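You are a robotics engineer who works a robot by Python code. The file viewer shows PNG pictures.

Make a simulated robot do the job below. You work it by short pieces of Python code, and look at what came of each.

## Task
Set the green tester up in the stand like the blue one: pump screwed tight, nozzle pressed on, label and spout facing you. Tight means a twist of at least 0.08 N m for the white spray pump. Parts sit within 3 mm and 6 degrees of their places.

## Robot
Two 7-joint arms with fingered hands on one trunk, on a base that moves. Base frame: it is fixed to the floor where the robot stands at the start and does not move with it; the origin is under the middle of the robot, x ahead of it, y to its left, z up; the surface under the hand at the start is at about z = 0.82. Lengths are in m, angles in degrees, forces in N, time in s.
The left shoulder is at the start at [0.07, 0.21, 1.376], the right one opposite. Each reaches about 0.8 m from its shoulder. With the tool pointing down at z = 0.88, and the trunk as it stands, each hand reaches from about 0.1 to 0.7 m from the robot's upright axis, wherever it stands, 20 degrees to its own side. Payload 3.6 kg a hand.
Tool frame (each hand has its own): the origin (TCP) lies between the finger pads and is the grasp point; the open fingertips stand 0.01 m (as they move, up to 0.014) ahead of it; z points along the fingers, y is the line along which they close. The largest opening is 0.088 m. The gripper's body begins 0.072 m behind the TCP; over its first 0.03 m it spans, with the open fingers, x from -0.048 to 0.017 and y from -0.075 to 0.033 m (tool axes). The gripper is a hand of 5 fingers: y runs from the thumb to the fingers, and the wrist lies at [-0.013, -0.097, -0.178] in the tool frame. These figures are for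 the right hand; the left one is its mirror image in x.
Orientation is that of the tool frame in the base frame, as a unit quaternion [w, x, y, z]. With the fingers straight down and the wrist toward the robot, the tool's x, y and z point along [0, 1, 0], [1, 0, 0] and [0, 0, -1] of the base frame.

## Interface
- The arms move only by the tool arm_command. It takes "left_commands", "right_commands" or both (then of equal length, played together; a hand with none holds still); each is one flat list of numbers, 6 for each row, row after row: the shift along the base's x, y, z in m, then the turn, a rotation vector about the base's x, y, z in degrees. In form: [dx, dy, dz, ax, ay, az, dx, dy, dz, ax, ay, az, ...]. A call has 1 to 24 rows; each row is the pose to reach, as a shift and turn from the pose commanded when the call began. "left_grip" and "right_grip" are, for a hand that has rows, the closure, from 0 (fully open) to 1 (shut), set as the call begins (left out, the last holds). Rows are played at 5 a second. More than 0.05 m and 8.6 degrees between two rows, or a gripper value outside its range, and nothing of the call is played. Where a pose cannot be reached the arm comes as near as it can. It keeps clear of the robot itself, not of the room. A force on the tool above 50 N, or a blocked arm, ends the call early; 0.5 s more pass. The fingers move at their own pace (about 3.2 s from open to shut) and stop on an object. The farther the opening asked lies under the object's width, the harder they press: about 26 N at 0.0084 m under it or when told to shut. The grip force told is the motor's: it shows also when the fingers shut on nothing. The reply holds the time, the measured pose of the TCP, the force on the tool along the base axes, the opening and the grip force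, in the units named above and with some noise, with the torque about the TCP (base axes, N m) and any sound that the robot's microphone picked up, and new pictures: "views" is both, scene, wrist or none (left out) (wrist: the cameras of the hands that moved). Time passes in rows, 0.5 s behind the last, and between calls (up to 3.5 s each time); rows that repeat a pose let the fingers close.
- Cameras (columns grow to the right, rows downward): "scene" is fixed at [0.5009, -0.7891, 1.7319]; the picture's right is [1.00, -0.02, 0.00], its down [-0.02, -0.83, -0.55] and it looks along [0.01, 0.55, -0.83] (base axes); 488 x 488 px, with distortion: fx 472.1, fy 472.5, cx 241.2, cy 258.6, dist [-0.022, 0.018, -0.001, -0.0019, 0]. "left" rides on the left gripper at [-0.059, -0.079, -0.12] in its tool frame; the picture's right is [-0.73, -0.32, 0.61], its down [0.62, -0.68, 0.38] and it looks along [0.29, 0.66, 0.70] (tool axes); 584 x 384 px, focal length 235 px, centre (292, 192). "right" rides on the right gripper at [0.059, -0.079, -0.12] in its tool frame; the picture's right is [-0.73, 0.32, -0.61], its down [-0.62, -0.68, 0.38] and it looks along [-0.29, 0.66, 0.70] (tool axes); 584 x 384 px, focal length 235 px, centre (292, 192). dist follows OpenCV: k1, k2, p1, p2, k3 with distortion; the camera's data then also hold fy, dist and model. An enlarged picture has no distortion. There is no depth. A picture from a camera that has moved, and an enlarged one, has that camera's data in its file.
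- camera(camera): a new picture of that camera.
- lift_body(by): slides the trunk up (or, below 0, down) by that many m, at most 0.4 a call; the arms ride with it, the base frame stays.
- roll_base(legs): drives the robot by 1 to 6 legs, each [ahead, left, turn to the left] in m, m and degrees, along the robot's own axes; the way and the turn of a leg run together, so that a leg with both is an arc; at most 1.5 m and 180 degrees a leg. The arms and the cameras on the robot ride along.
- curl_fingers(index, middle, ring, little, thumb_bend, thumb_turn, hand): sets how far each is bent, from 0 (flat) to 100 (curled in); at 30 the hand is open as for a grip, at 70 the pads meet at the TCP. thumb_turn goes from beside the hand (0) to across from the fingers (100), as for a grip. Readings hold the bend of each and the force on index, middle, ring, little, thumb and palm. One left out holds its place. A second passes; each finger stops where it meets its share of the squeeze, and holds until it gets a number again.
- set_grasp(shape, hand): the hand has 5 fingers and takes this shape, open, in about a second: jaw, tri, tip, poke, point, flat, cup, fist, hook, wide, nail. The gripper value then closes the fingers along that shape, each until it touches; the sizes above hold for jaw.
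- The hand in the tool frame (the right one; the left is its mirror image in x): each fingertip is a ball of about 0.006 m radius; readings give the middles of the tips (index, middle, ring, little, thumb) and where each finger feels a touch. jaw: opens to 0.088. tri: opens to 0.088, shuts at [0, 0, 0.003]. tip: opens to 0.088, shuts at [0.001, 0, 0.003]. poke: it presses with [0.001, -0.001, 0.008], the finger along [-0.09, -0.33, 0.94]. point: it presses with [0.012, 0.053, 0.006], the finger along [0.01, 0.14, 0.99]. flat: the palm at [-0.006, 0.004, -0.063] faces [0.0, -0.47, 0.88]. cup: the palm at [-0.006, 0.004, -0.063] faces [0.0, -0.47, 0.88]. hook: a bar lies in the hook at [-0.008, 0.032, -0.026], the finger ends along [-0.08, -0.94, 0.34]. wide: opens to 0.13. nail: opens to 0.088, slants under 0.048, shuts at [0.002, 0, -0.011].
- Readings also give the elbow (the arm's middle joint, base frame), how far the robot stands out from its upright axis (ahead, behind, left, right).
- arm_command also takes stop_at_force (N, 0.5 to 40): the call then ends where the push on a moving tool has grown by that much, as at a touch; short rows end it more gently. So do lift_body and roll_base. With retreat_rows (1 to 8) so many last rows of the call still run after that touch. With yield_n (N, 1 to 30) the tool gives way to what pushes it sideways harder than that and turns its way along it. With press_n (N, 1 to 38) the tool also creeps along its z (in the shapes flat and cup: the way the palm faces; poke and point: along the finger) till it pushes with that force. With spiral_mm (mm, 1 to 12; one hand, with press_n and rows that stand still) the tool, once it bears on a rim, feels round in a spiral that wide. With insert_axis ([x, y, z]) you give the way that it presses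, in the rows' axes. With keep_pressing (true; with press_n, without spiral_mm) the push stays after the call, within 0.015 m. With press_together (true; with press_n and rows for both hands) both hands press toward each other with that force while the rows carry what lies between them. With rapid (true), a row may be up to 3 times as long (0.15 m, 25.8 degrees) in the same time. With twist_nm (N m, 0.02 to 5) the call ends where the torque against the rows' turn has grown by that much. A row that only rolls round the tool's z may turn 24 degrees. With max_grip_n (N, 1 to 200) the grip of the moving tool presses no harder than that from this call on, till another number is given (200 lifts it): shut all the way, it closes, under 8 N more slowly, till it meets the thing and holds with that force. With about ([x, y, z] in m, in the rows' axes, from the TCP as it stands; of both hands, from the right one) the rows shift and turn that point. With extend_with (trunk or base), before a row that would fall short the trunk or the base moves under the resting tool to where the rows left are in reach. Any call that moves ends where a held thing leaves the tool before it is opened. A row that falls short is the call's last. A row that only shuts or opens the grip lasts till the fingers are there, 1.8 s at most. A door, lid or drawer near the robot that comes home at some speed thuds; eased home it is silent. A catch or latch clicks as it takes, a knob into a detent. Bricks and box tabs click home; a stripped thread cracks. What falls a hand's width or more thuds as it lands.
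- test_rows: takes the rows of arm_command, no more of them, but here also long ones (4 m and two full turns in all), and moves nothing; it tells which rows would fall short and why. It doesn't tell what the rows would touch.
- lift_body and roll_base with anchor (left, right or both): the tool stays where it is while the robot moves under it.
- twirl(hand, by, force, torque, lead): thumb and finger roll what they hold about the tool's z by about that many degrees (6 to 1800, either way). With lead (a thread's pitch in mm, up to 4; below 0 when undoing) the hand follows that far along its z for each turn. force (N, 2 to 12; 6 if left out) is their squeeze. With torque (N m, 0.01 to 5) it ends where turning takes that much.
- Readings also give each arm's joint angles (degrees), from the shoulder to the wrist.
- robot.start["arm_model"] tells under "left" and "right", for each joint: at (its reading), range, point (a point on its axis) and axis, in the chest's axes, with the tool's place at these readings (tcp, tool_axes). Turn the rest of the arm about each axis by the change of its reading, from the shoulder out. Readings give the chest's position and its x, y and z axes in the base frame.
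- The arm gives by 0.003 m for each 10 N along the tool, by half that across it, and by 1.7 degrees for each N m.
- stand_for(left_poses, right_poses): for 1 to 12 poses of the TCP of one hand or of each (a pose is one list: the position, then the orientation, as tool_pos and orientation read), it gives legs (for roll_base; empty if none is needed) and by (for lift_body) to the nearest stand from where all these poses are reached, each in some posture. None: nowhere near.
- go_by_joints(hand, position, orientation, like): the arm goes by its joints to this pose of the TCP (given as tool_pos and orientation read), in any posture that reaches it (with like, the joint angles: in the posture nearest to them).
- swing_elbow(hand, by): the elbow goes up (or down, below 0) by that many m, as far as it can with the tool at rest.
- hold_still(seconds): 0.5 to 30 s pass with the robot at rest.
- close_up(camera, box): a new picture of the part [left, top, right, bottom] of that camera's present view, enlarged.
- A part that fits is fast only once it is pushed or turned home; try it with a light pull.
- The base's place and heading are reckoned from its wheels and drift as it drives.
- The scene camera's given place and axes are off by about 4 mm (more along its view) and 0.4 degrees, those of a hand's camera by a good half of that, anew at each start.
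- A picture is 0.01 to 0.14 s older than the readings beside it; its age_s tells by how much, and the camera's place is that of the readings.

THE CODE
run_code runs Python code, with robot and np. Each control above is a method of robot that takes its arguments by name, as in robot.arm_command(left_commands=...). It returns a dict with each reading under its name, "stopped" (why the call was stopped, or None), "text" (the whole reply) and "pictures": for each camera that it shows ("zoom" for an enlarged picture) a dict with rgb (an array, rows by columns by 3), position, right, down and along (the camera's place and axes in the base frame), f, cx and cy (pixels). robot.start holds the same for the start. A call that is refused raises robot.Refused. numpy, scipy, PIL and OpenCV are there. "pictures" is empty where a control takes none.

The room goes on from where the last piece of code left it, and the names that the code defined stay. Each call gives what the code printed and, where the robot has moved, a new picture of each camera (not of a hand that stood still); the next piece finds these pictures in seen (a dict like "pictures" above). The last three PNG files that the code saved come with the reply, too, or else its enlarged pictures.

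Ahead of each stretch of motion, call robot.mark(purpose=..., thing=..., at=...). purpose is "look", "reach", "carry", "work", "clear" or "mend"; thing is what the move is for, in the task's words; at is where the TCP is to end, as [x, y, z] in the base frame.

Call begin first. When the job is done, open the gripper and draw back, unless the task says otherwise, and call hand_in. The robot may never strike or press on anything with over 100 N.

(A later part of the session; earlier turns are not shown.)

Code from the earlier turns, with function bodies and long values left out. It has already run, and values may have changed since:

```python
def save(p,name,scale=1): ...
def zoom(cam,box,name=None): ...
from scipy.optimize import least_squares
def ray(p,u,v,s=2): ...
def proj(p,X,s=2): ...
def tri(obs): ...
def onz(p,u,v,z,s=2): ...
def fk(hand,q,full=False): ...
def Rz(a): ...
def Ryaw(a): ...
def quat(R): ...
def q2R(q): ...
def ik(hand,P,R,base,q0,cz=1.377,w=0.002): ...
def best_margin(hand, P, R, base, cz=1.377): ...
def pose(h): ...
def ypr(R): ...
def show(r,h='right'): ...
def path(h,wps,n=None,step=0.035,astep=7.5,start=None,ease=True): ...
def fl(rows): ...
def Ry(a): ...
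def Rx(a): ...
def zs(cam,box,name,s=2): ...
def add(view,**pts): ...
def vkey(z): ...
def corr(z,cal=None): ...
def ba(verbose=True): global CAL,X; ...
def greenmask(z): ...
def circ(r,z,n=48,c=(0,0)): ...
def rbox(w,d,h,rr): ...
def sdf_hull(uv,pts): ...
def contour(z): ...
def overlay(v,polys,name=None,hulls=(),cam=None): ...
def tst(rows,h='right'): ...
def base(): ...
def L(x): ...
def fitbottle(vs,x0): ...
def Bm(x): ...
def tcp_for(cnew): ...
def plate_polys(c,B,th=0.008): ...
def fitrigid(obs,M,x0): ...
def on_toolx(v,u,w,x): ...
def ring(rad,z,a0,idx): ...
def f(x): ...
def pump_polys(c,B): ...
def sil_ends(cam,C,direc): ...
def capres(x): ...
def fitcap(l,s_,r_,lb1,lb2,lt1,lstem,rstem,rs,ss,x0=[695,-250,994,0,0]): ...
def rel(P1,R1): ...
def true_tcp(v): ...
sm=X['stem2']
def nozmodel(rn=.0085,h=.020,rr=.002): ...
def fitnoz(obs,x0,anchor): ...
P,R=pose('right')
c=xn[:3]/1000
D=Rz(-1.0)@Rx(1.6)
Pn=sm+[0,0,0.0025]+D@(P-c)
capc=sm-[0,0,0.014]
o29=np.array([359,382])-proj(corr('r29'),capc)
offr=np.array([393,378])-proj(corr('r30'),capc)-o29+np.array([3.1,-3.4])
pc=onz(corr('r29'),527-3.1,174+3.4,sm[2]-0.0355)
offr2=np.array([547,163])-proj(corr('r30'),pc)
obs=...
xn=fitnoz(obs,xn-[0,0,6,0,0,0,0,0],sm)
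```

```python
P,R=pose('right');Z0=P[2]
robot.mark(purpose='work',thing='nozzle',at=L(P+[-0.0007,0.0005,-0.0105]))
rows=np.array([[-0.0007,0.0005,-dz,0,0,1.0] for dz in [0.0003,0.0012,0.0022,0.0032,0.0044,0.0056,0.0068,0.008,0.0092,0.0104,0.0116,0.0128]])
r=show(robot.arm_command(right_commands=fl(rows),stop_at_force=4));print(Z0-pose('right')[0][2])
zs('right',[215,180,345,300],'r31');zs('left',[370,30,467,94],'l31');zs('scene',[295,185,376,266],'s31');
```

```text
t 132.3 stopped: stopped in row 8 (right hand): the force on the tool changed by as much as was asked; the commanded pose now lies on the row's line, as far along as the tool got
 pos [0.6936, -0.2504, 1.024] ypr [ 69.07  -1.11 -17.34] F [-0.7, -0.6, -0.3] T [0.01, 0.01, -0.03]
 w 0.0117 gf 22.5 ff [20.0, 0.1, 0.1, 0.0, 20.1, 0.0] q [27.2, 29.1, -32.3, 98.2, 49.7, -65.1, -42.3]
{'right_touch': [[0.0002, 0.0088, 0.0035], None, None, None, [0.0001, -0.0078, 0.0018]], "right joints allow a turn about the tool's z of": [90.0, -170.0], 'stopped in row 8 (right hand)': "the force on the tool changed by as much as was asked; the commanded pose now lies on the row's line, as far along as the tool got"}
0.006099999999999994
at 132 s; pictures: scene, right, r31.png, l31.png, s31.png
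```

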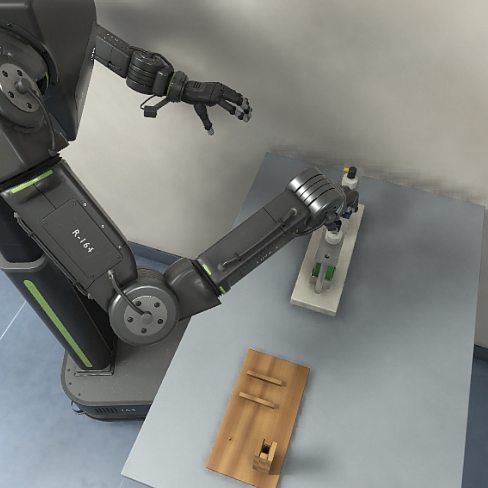

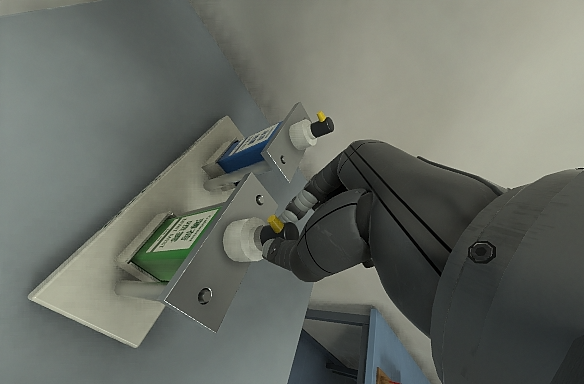

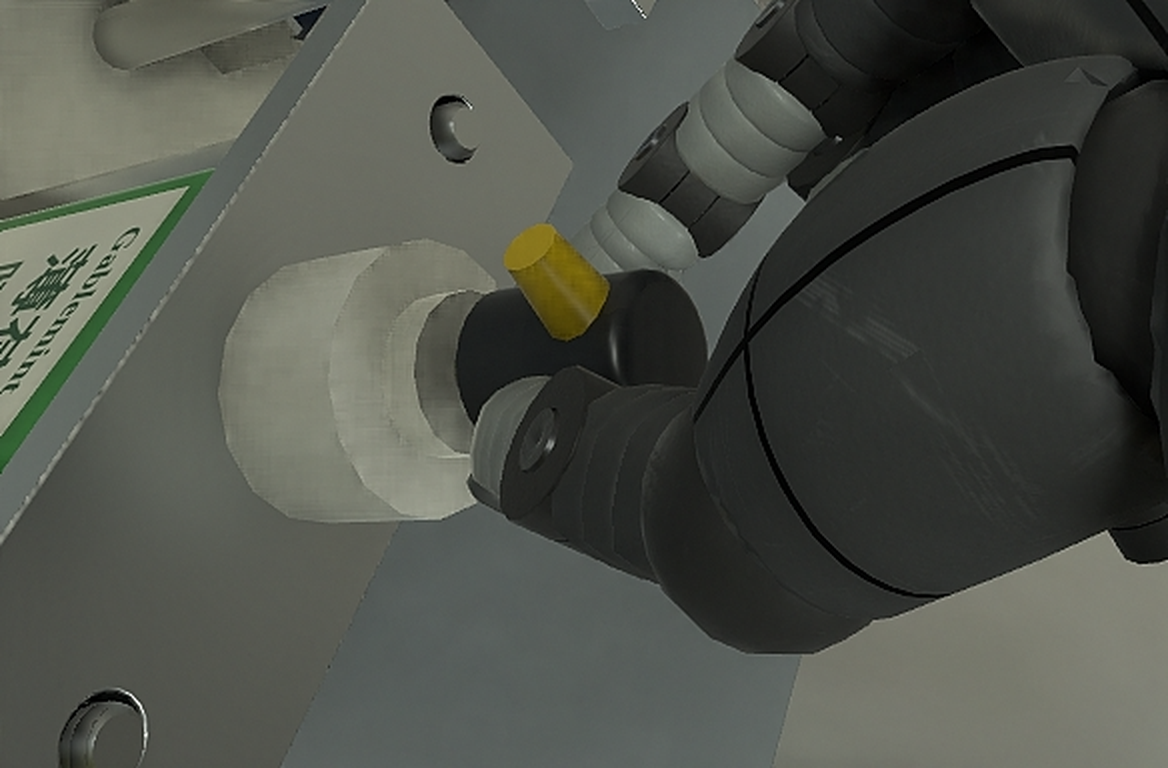

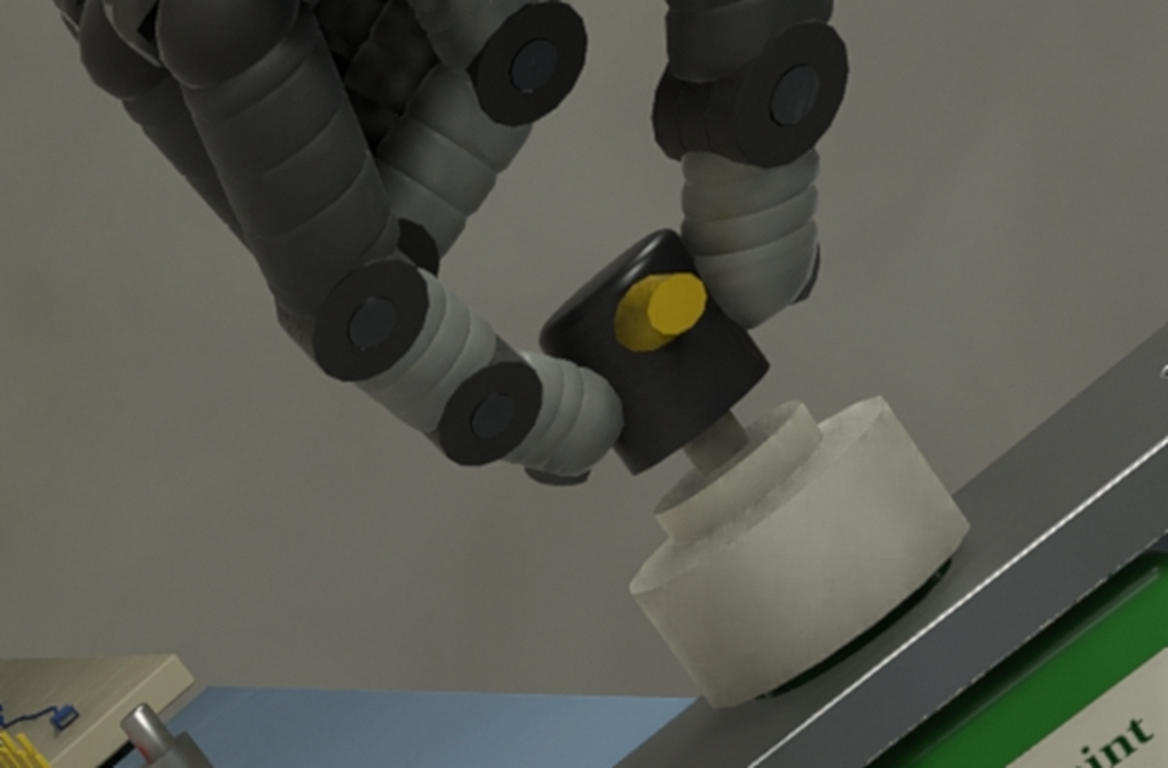

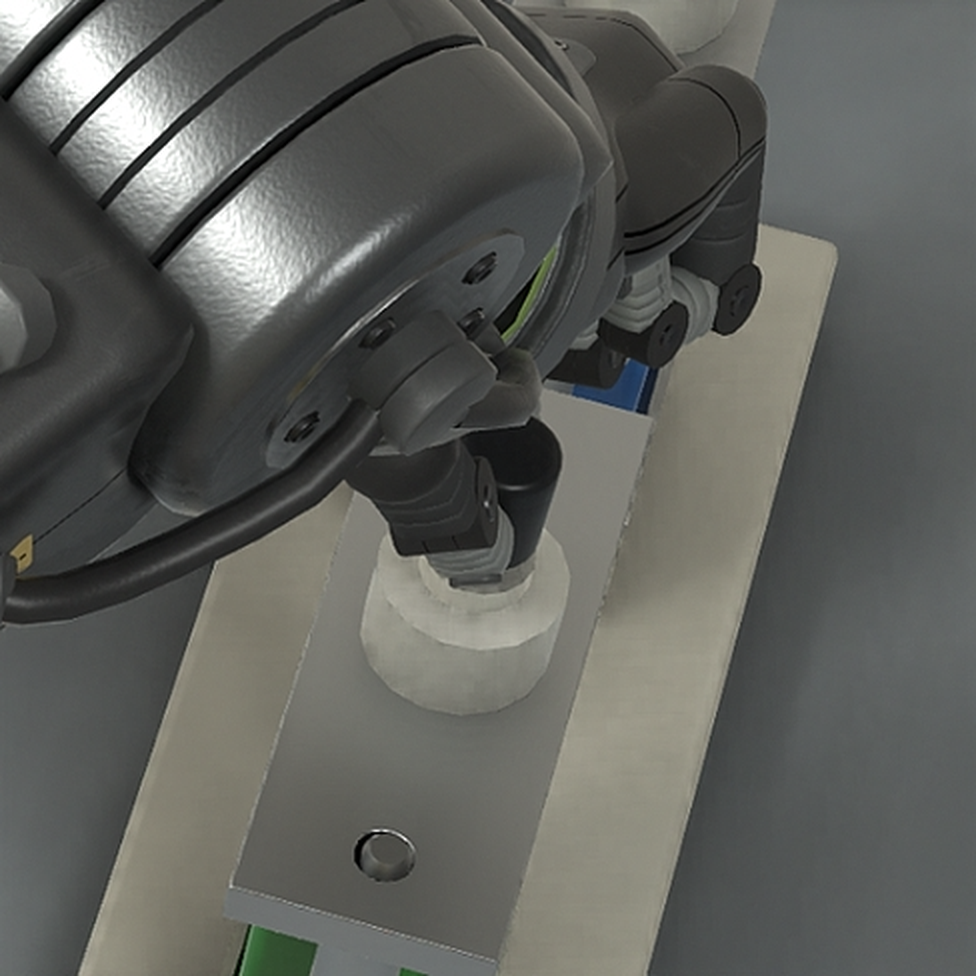

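```python
P,R=pose('right');Z1=P[2]
rows=np.array([[0,0,-0.001*i,0,0,0] for i in range(1,15)])
r=show(robot.arm_command(right_commands=fl(rows),stop_at_force=20));print(Z1-pose('right')[0][2],r['right_fingertips'])
zs('right',[215,180,345,300],'r32');zs('left',[370,30,467,94],'l32');zs('scene',[295,185,376,266],'s32');
```

```text
t 135.6 stopped: None
 pos [0.6911, -0.2505, 1.0171] ypr [ 69.46  -1.36 -17.76] F [-1.7, -1.4, 11.6] T [0.0, -0.05, 0.0]
 w 0.0117 gf 22.3 ff [20.0, 0.1, 0.0, 0.1, 22.2, 0.1] q [26.5, 29.0, -32.6, 97.0, 49.8, -63.4, -43.8]
{'right_touch': [[0.0002, 0.0098, 0.0026], None, None, None, [-0.0025, -0.0077, 0.0025]], "right joints allow a turn about the tool's z of": [80.0, -170.0], 'heard': 'snap'}
0.006900000000000128 [[-0.0001, 0.0113, 0.0029], [-0.0065, -0.0017, -0.0488], [-0.0212, -0.0036, -0.0551], [-0.0311, -0.0053, -0.0582], [-0.0014, -0.0113, 0.0019]]
at 136 s; pictures: scene, right, r32.png, l32.png, s32.png
```

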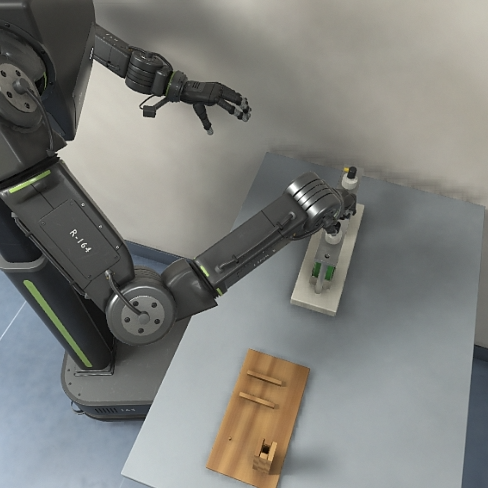

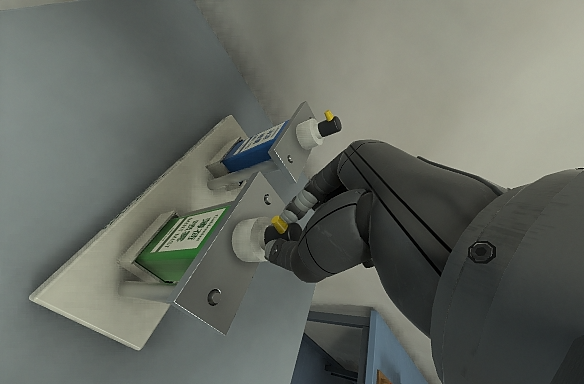

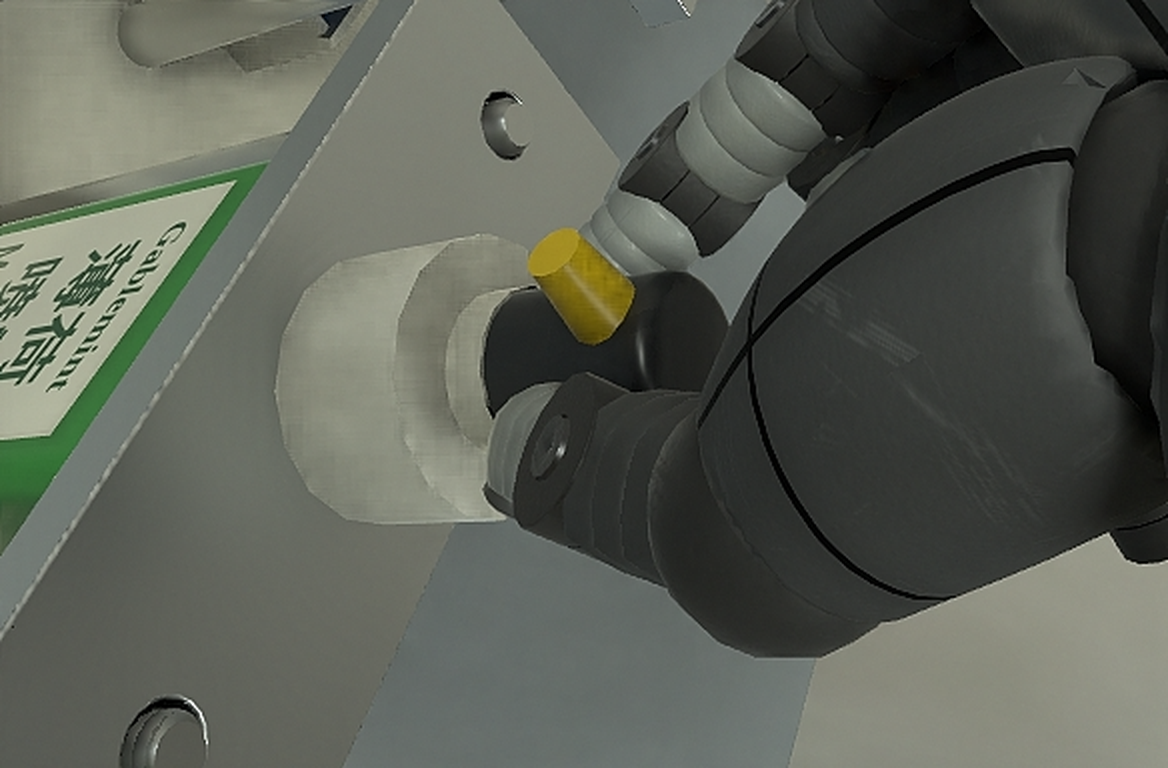

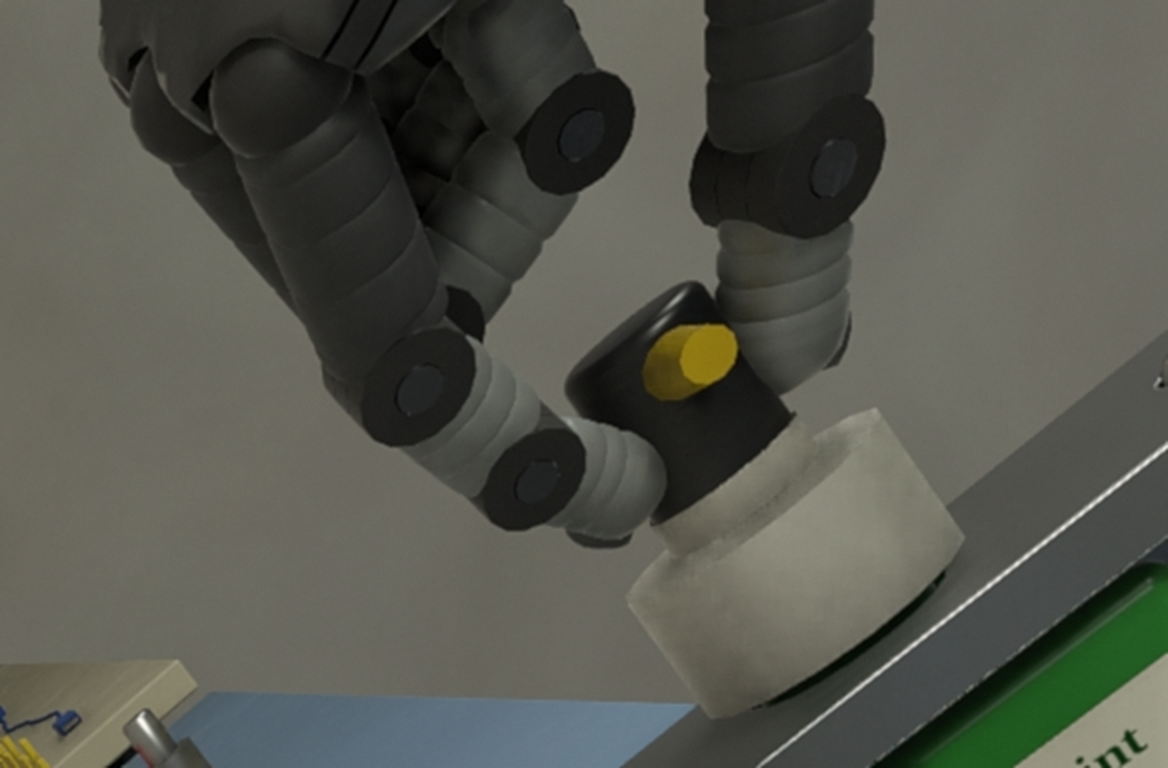

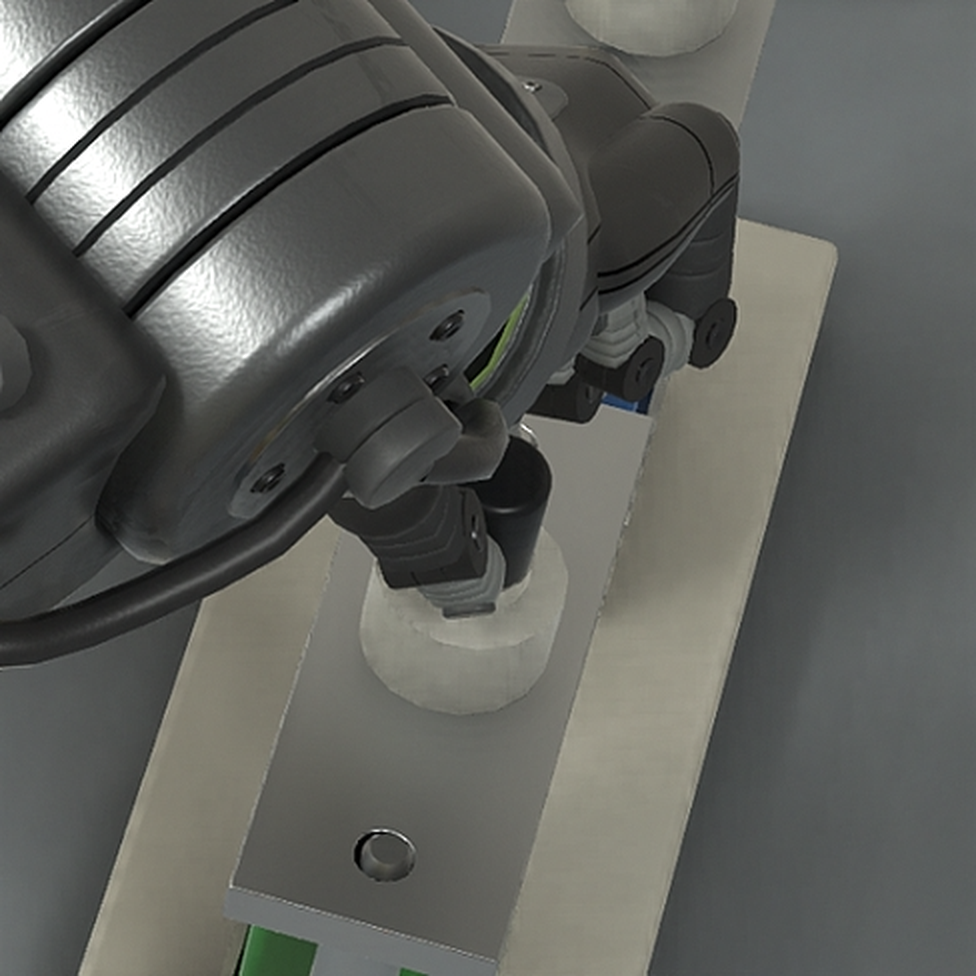

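```python
P,R=pose('right')
robot.mark(purpose='work',thing='nozzle',at=L(P+[0.002,0,0.002]))
rows=np.array([[0,0,z,0,0,0] for z in [0.003,0.006,0.008,0.0095,0.0095,0.0095,0.0095]])
r=show(robot.arm_command(right_commands=fl(rows)))
zs('right',[215,180,345,300],'r33');zs('left',[370,30,467,94],'l33');zs('right',[270,100,367,164],'r33b');
```

```text
t 137.1 stopped: None
 pos [0.6927, -0.2501, 1.0179] ypr [ 69.54  -1.17 -17.45] F [0.1, 0.1, -2.2] T [-0.01, 0.0, 0.05]
 w 0.0114 gf 22.0 ff [19.9, 0.1, 0.1, 0.1, 19.3, 0.1] q [26.8, 29.2, -32.6, 97.7, 50.1, -64.2, -43.3]
{'left_mean force': [0.26, 0.07, 0.17], 'right_mean force': [0.1, 0.13, -2.38], 'right_touch': [[0.0, 0.0094, 0.003], None, None, None, [0.0002, -0.007, 0.0012]], "right joints allow a turn about the tool's z of": [90.0, -170.0]}
at 137 s; pictures: scene, right, r33.png, l33.png, r33b.png
```

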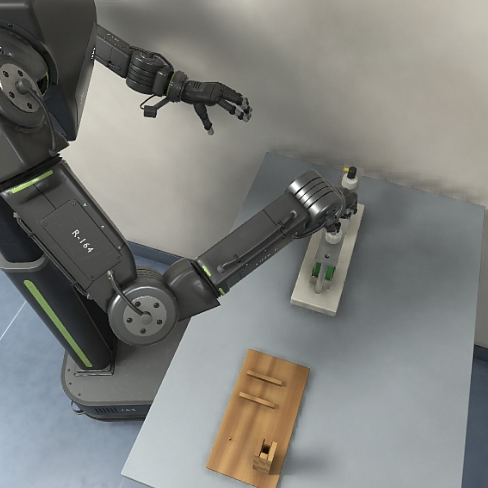

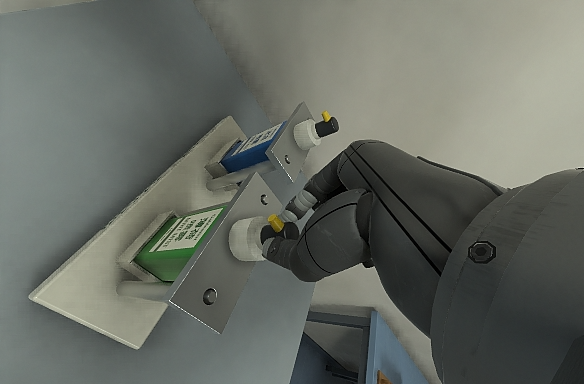

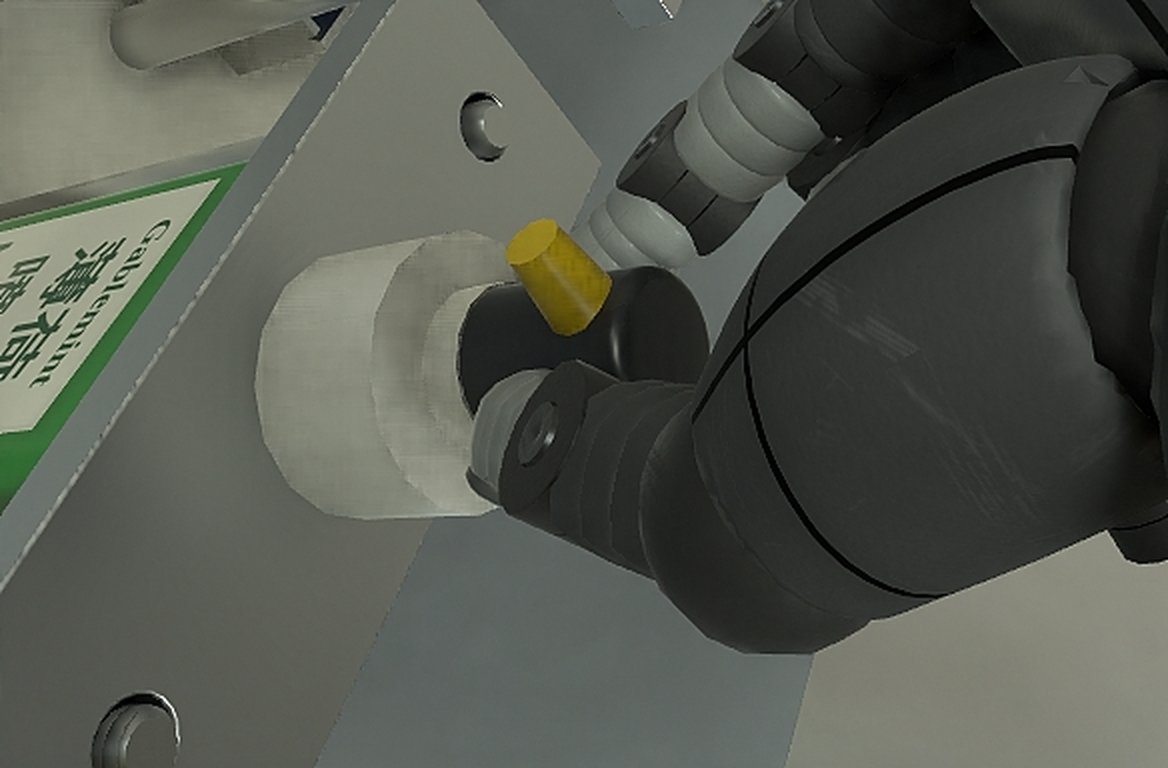

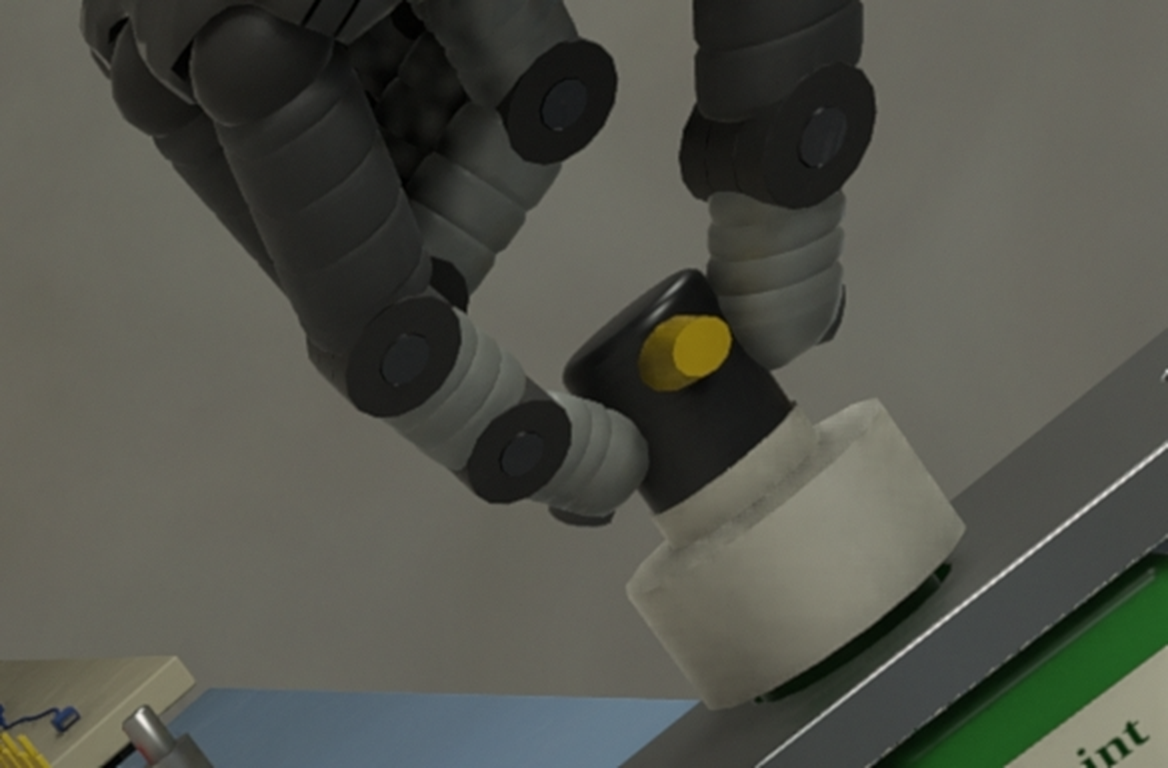

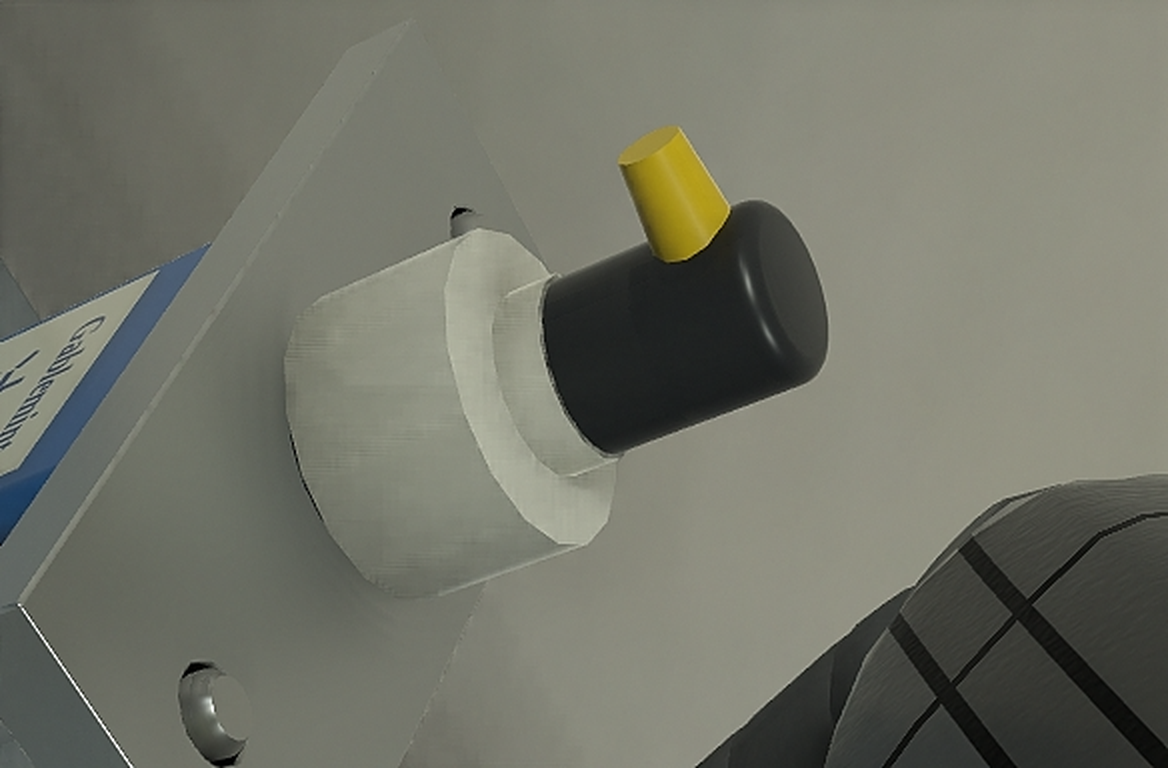

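```python
offr2=np.array([601,163])-proj(corr('r33'),pc);print(offr2)
obs={'r33':dict(off=offr2,spout=(531,242),sil=[(459,355),(470,308),(503,284),(630,266),(683,287),(708,345),(468,400)]),
     'l33':dict(off=(-0.5,13),spout=(702,347),sil=[(643,494),(654,514),(795,404),(778,375),(570,394),(563,375),(628,308),(689,269),(703,274)])}
xn=fitnoz(obs,xn-[0,0,10,0,0,0,0,0],sm);print(xn[:3]/1000-sm)
c=corr('r33');a=onz(c,220-offr2[0],178-offr2[1],0.959);b=onz(c,33-offr2[0],431-offr2[1],0.959);print(a,b,np.degrees(np.arctan2(*(a-b)[[1,0]])))
```

```text
[-7.2606 -4.8074]
[ 694.0647 -251.6907 1008.9455   -0.6419    0.333   158.7616    8.5765   21.3042] [ 0.4  3.9  0.6  2.2  0.3 -1.1 -9.7 -7.9 -1.4  9.2 -0.9 -1.6  0.6 -1.3  0.7  2.2  8.   8.   7.1 -0.1  7.  -0.1] {'r33': array([-7.2606, -4.8074]), 'l33': array([-0.5, 13. ])}
[-0.0004 -0.0004 -0.0066]
[ 0.6861 -0.2248  0.959 ] [ 0.6707 -0.2622  0.959 ] 67.63009572310847
at 137 s; pictures: none, as the robot has not moved
```

```python
P,R=pose('right');Pe=np.array([0.53,-0.36,1.08])
robot.mark(purpose='clear',thing='nozzle',at=L(Pe))
r=show(robot.arm_command(right_commands=[0,0,-0.0015,0,0,0,0,0,-0.0022,0,0,0]))
r=show(robot.arm_command(right_commands=[0]*6,right_grip=0.55))
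P,R=pose('right')
rows=path('right',[(P+[0,0,0.03],R),(P+[-0.03,-0.012,0.058],R),(Pe,Ryaw(50)@Ry(-15))],step=0.03)
t=tst(rows);print(t)
if t.startswith('every') and max(r['right_finger forces'])<0.5:
    r=show(robot.arm_command(right_commands=fl(rows)))
zs('right',[170,10,350,190],'r34');zs('left',[325,35,560,225],'l34');zs('scene',[275,155,415,295],'s34');
```

```text
t 137.8 stopped: None
 pos [0.6933, -0.251, 1.019] ypr [ 69.56  -1.3  -17.54] F [-0.2, 0.0, -2.0] T [-0.02, 0.0, 0.02]
 w 0.0114 gf 22.3 ff [19.9, 0.0, 0.0, 0.0, 19.8, 0.1] q [26.8, 29.1, -32.6, 97.4, 50.1, -64.0, -43.4]
{'right_touch': [[-0.0001, 0.0087, 0.0028], None, None, None, [0.0007, -0.0071, 0.0018]], "right joints allow a turn about the tool's z of": [90.0, -170.0]}
t 139.6 stopped: None
 pos [0.6934, -0.2509, 1.0189] ypr [ 69.45  -1.32 -17.54] F [0.0, 0.4, -0.3] T [0.02, -0.01, -0.02]
 w 0.0394 gf 0.1 ff [0.0, 0.1, 0.0, 0.0, 0.0, 0.0] q [26.8, 29.1, -32.6, 97.4, 50.1, -64.0, -43.4]
{'left_mean force': [-0.11, 0.22, -0.03], 'right_mean force': [-0.27, -0.1, 0.14], "right joints allow a turn about the tool's z of": [90.0, -170.0]}
every row is in reach
t 142.0 stopped: None
 pos [0.5314, -0.3596, 1.0805] ypr [ 50.07  -0.33 -15.04] F [-1.4, -0.3, -0.1] T [-0.01, -0.04, 0.0]
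 w 0.0394 gf 0.0 ff [0.1, 0.0, 0.0, 0.1, 0.0, 0.0] q [-10.5, 60.5, -7.5, 139.2, 46.7, -61.5, -8.1]
{"right joints allow a turn about the tool's z of": [20.0, -200.0]}
at 142 s; pictures: scene, right, r34.png, l34.png, s34.png
```

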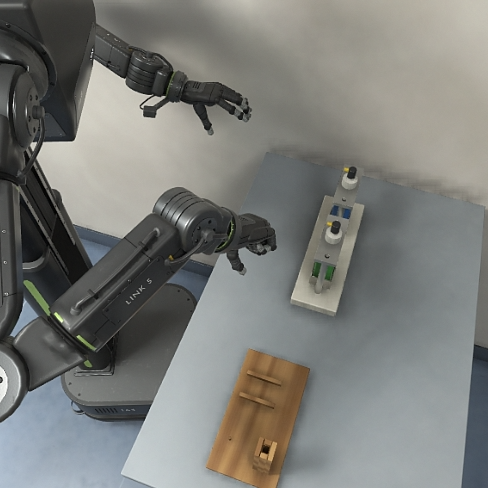

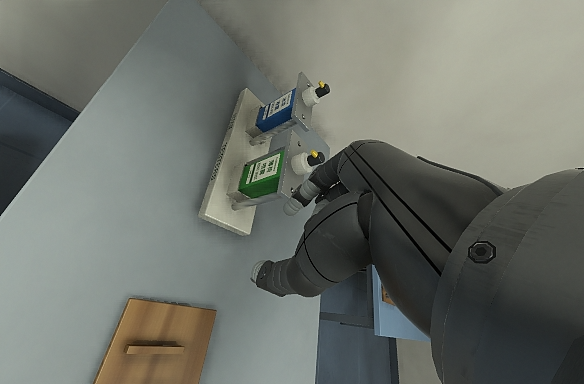

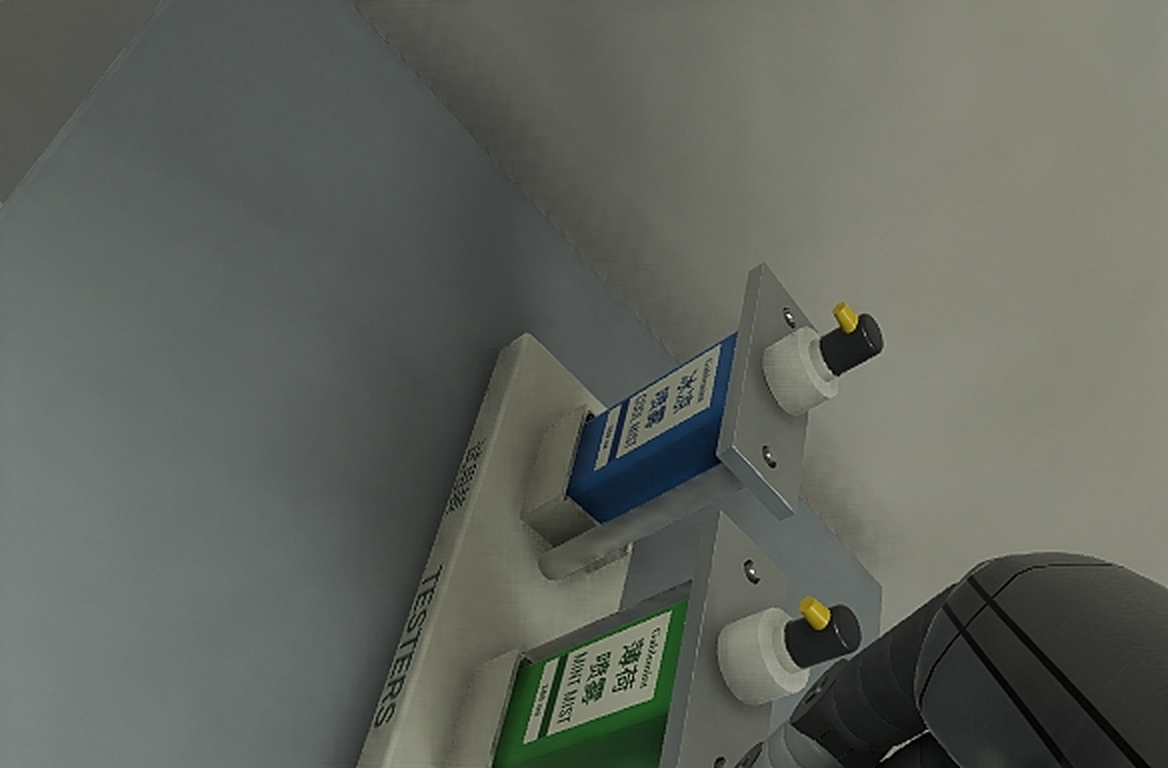

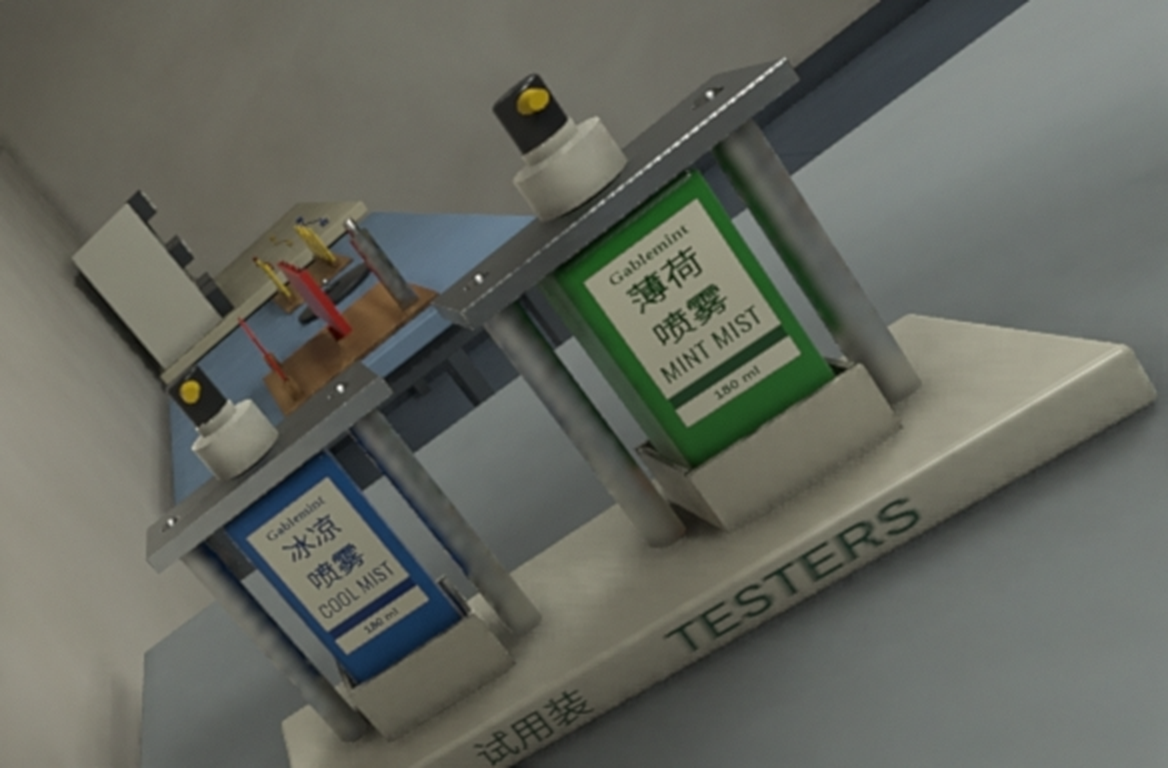

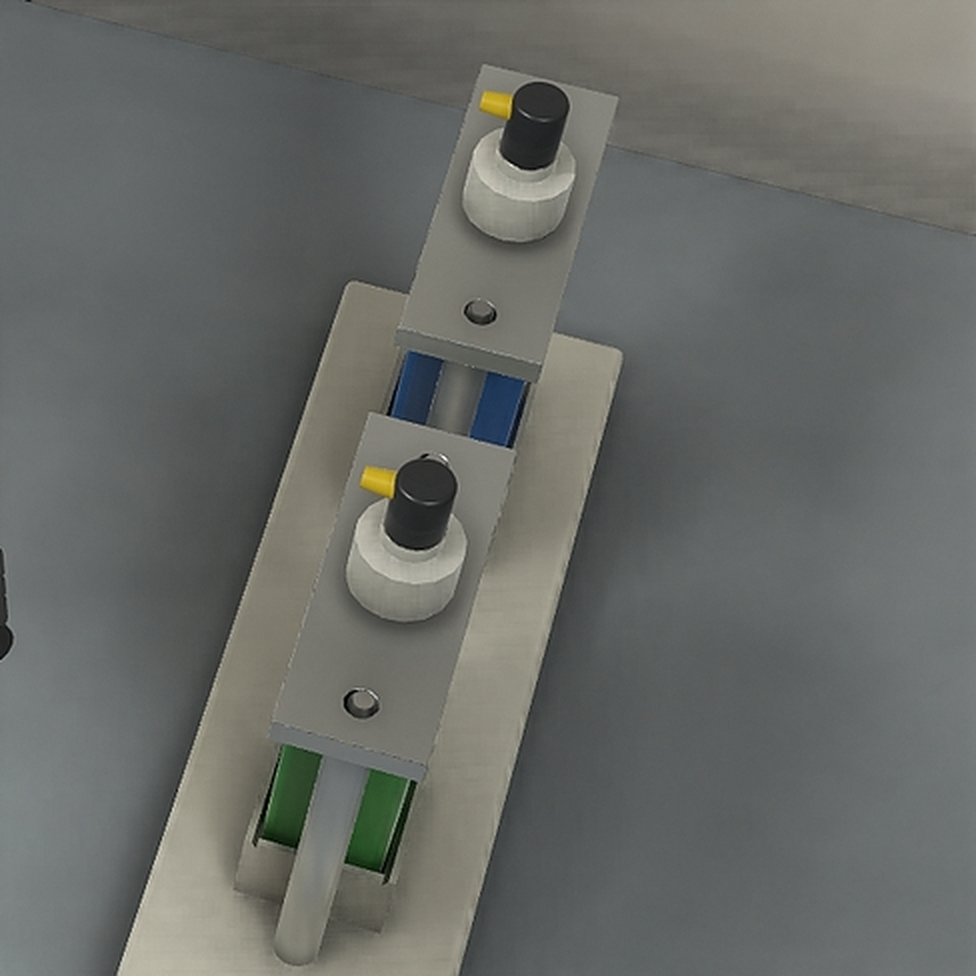

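```python
zs('right',[260,125,357,189],'r35');zs('left',[370,30,467,94],'l35');zs('scene',[300,162,381,243],'s35');
```

```text
at 142 s; pictures: r35.png, l35.png, s35.png
```

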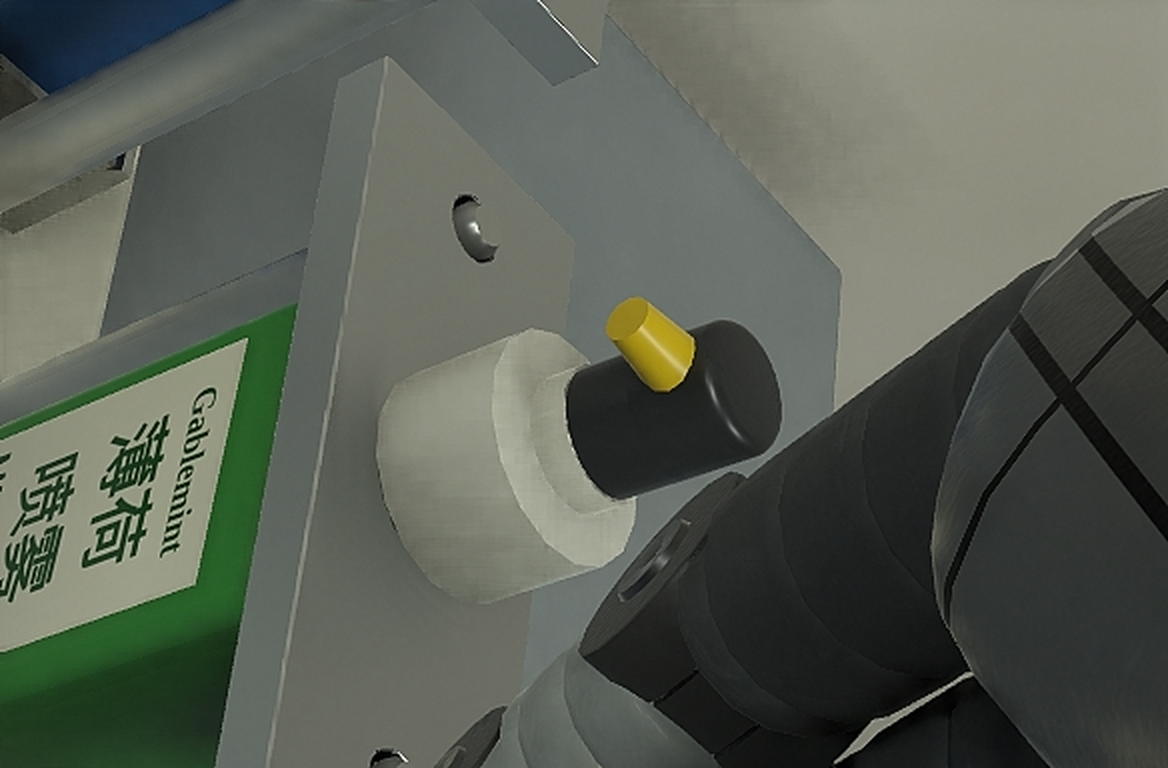

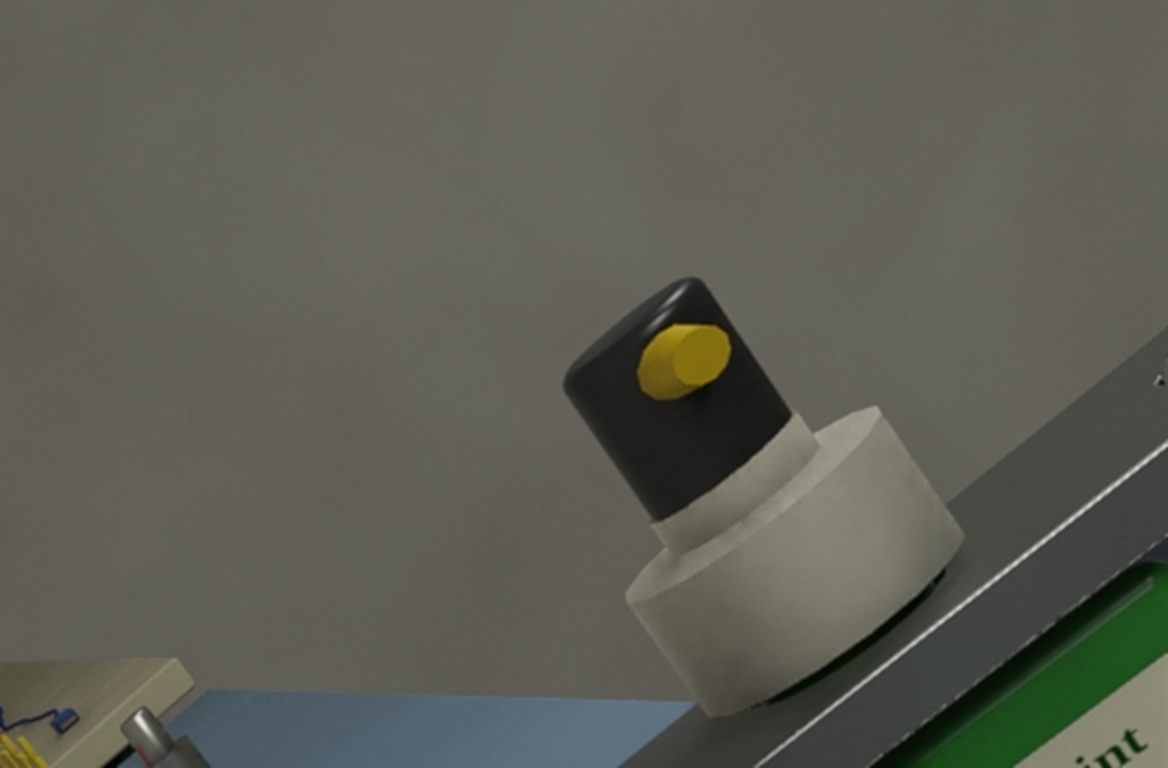

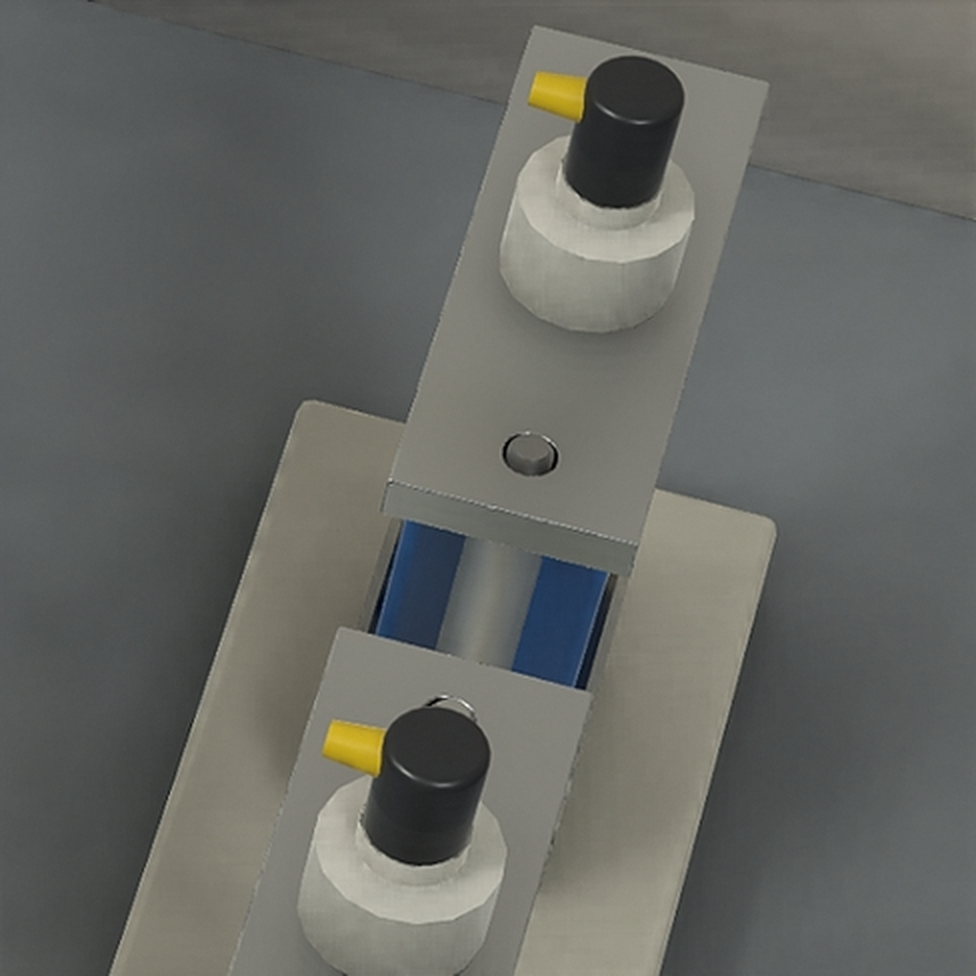

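```python
cr,cl,cs=corr('r35'),corr('l35'),corr('s35')
top=tri([(cr,744,383),(cl,628,327),(cs,437,745)])[0];sp=tri([(cr,628,318),(cl,702,356),(cs,326,738)])[0]
hd=lambda d:np.degrees(np.arctan2(d[1],d[0]))
print('green top',top,'spout heading',hd(sp-top))
bt=onz(cs,635,88,top[2]);bs=onz(cs,532,88,sp[2]);print('blue (same heights)',bt,hd(bs-bt),'green by scene',hd(onz(cs,326,738,sp[2])-onz(cs,437,745,top[2])),'spout z green/blue',sp[2],X['bspout'][2])
a=tri([(cr,247,338),(corr('l34'),584,280)])[0];b=tri([(cr,196,585),(corr('l34'),697,199)])[0];print('label normal',hd(a-b)+90,a,b)
print('stand front',hd(X['pinF']-X['pinN'])+90,'offset from middle of pins',(top-(X['pinF']+X['pinN'])/2)[:2])
```

```text
green top [ 0.6936 -0.2508  1.0286] spout heading 157.59959278838357
blue (same heights) [ 0.7482 -0.1114  1.0286] 158.8581529749066 green by scene 158.16319307175115 spout z green/blue 1.0228194244843105 1.0219077139947794
label normal 157.97421642208587 [ 0.6825 -0.225   0.9623] [ 0.6677 -0.2615  0.9616]
stand front 159.05307142512967 offset from middle of pins [-0.001  -0.0004]
at 142 s; pictures: none, as the robot has not moved
```

Request:
hand_in()

```text
Handed in.
```

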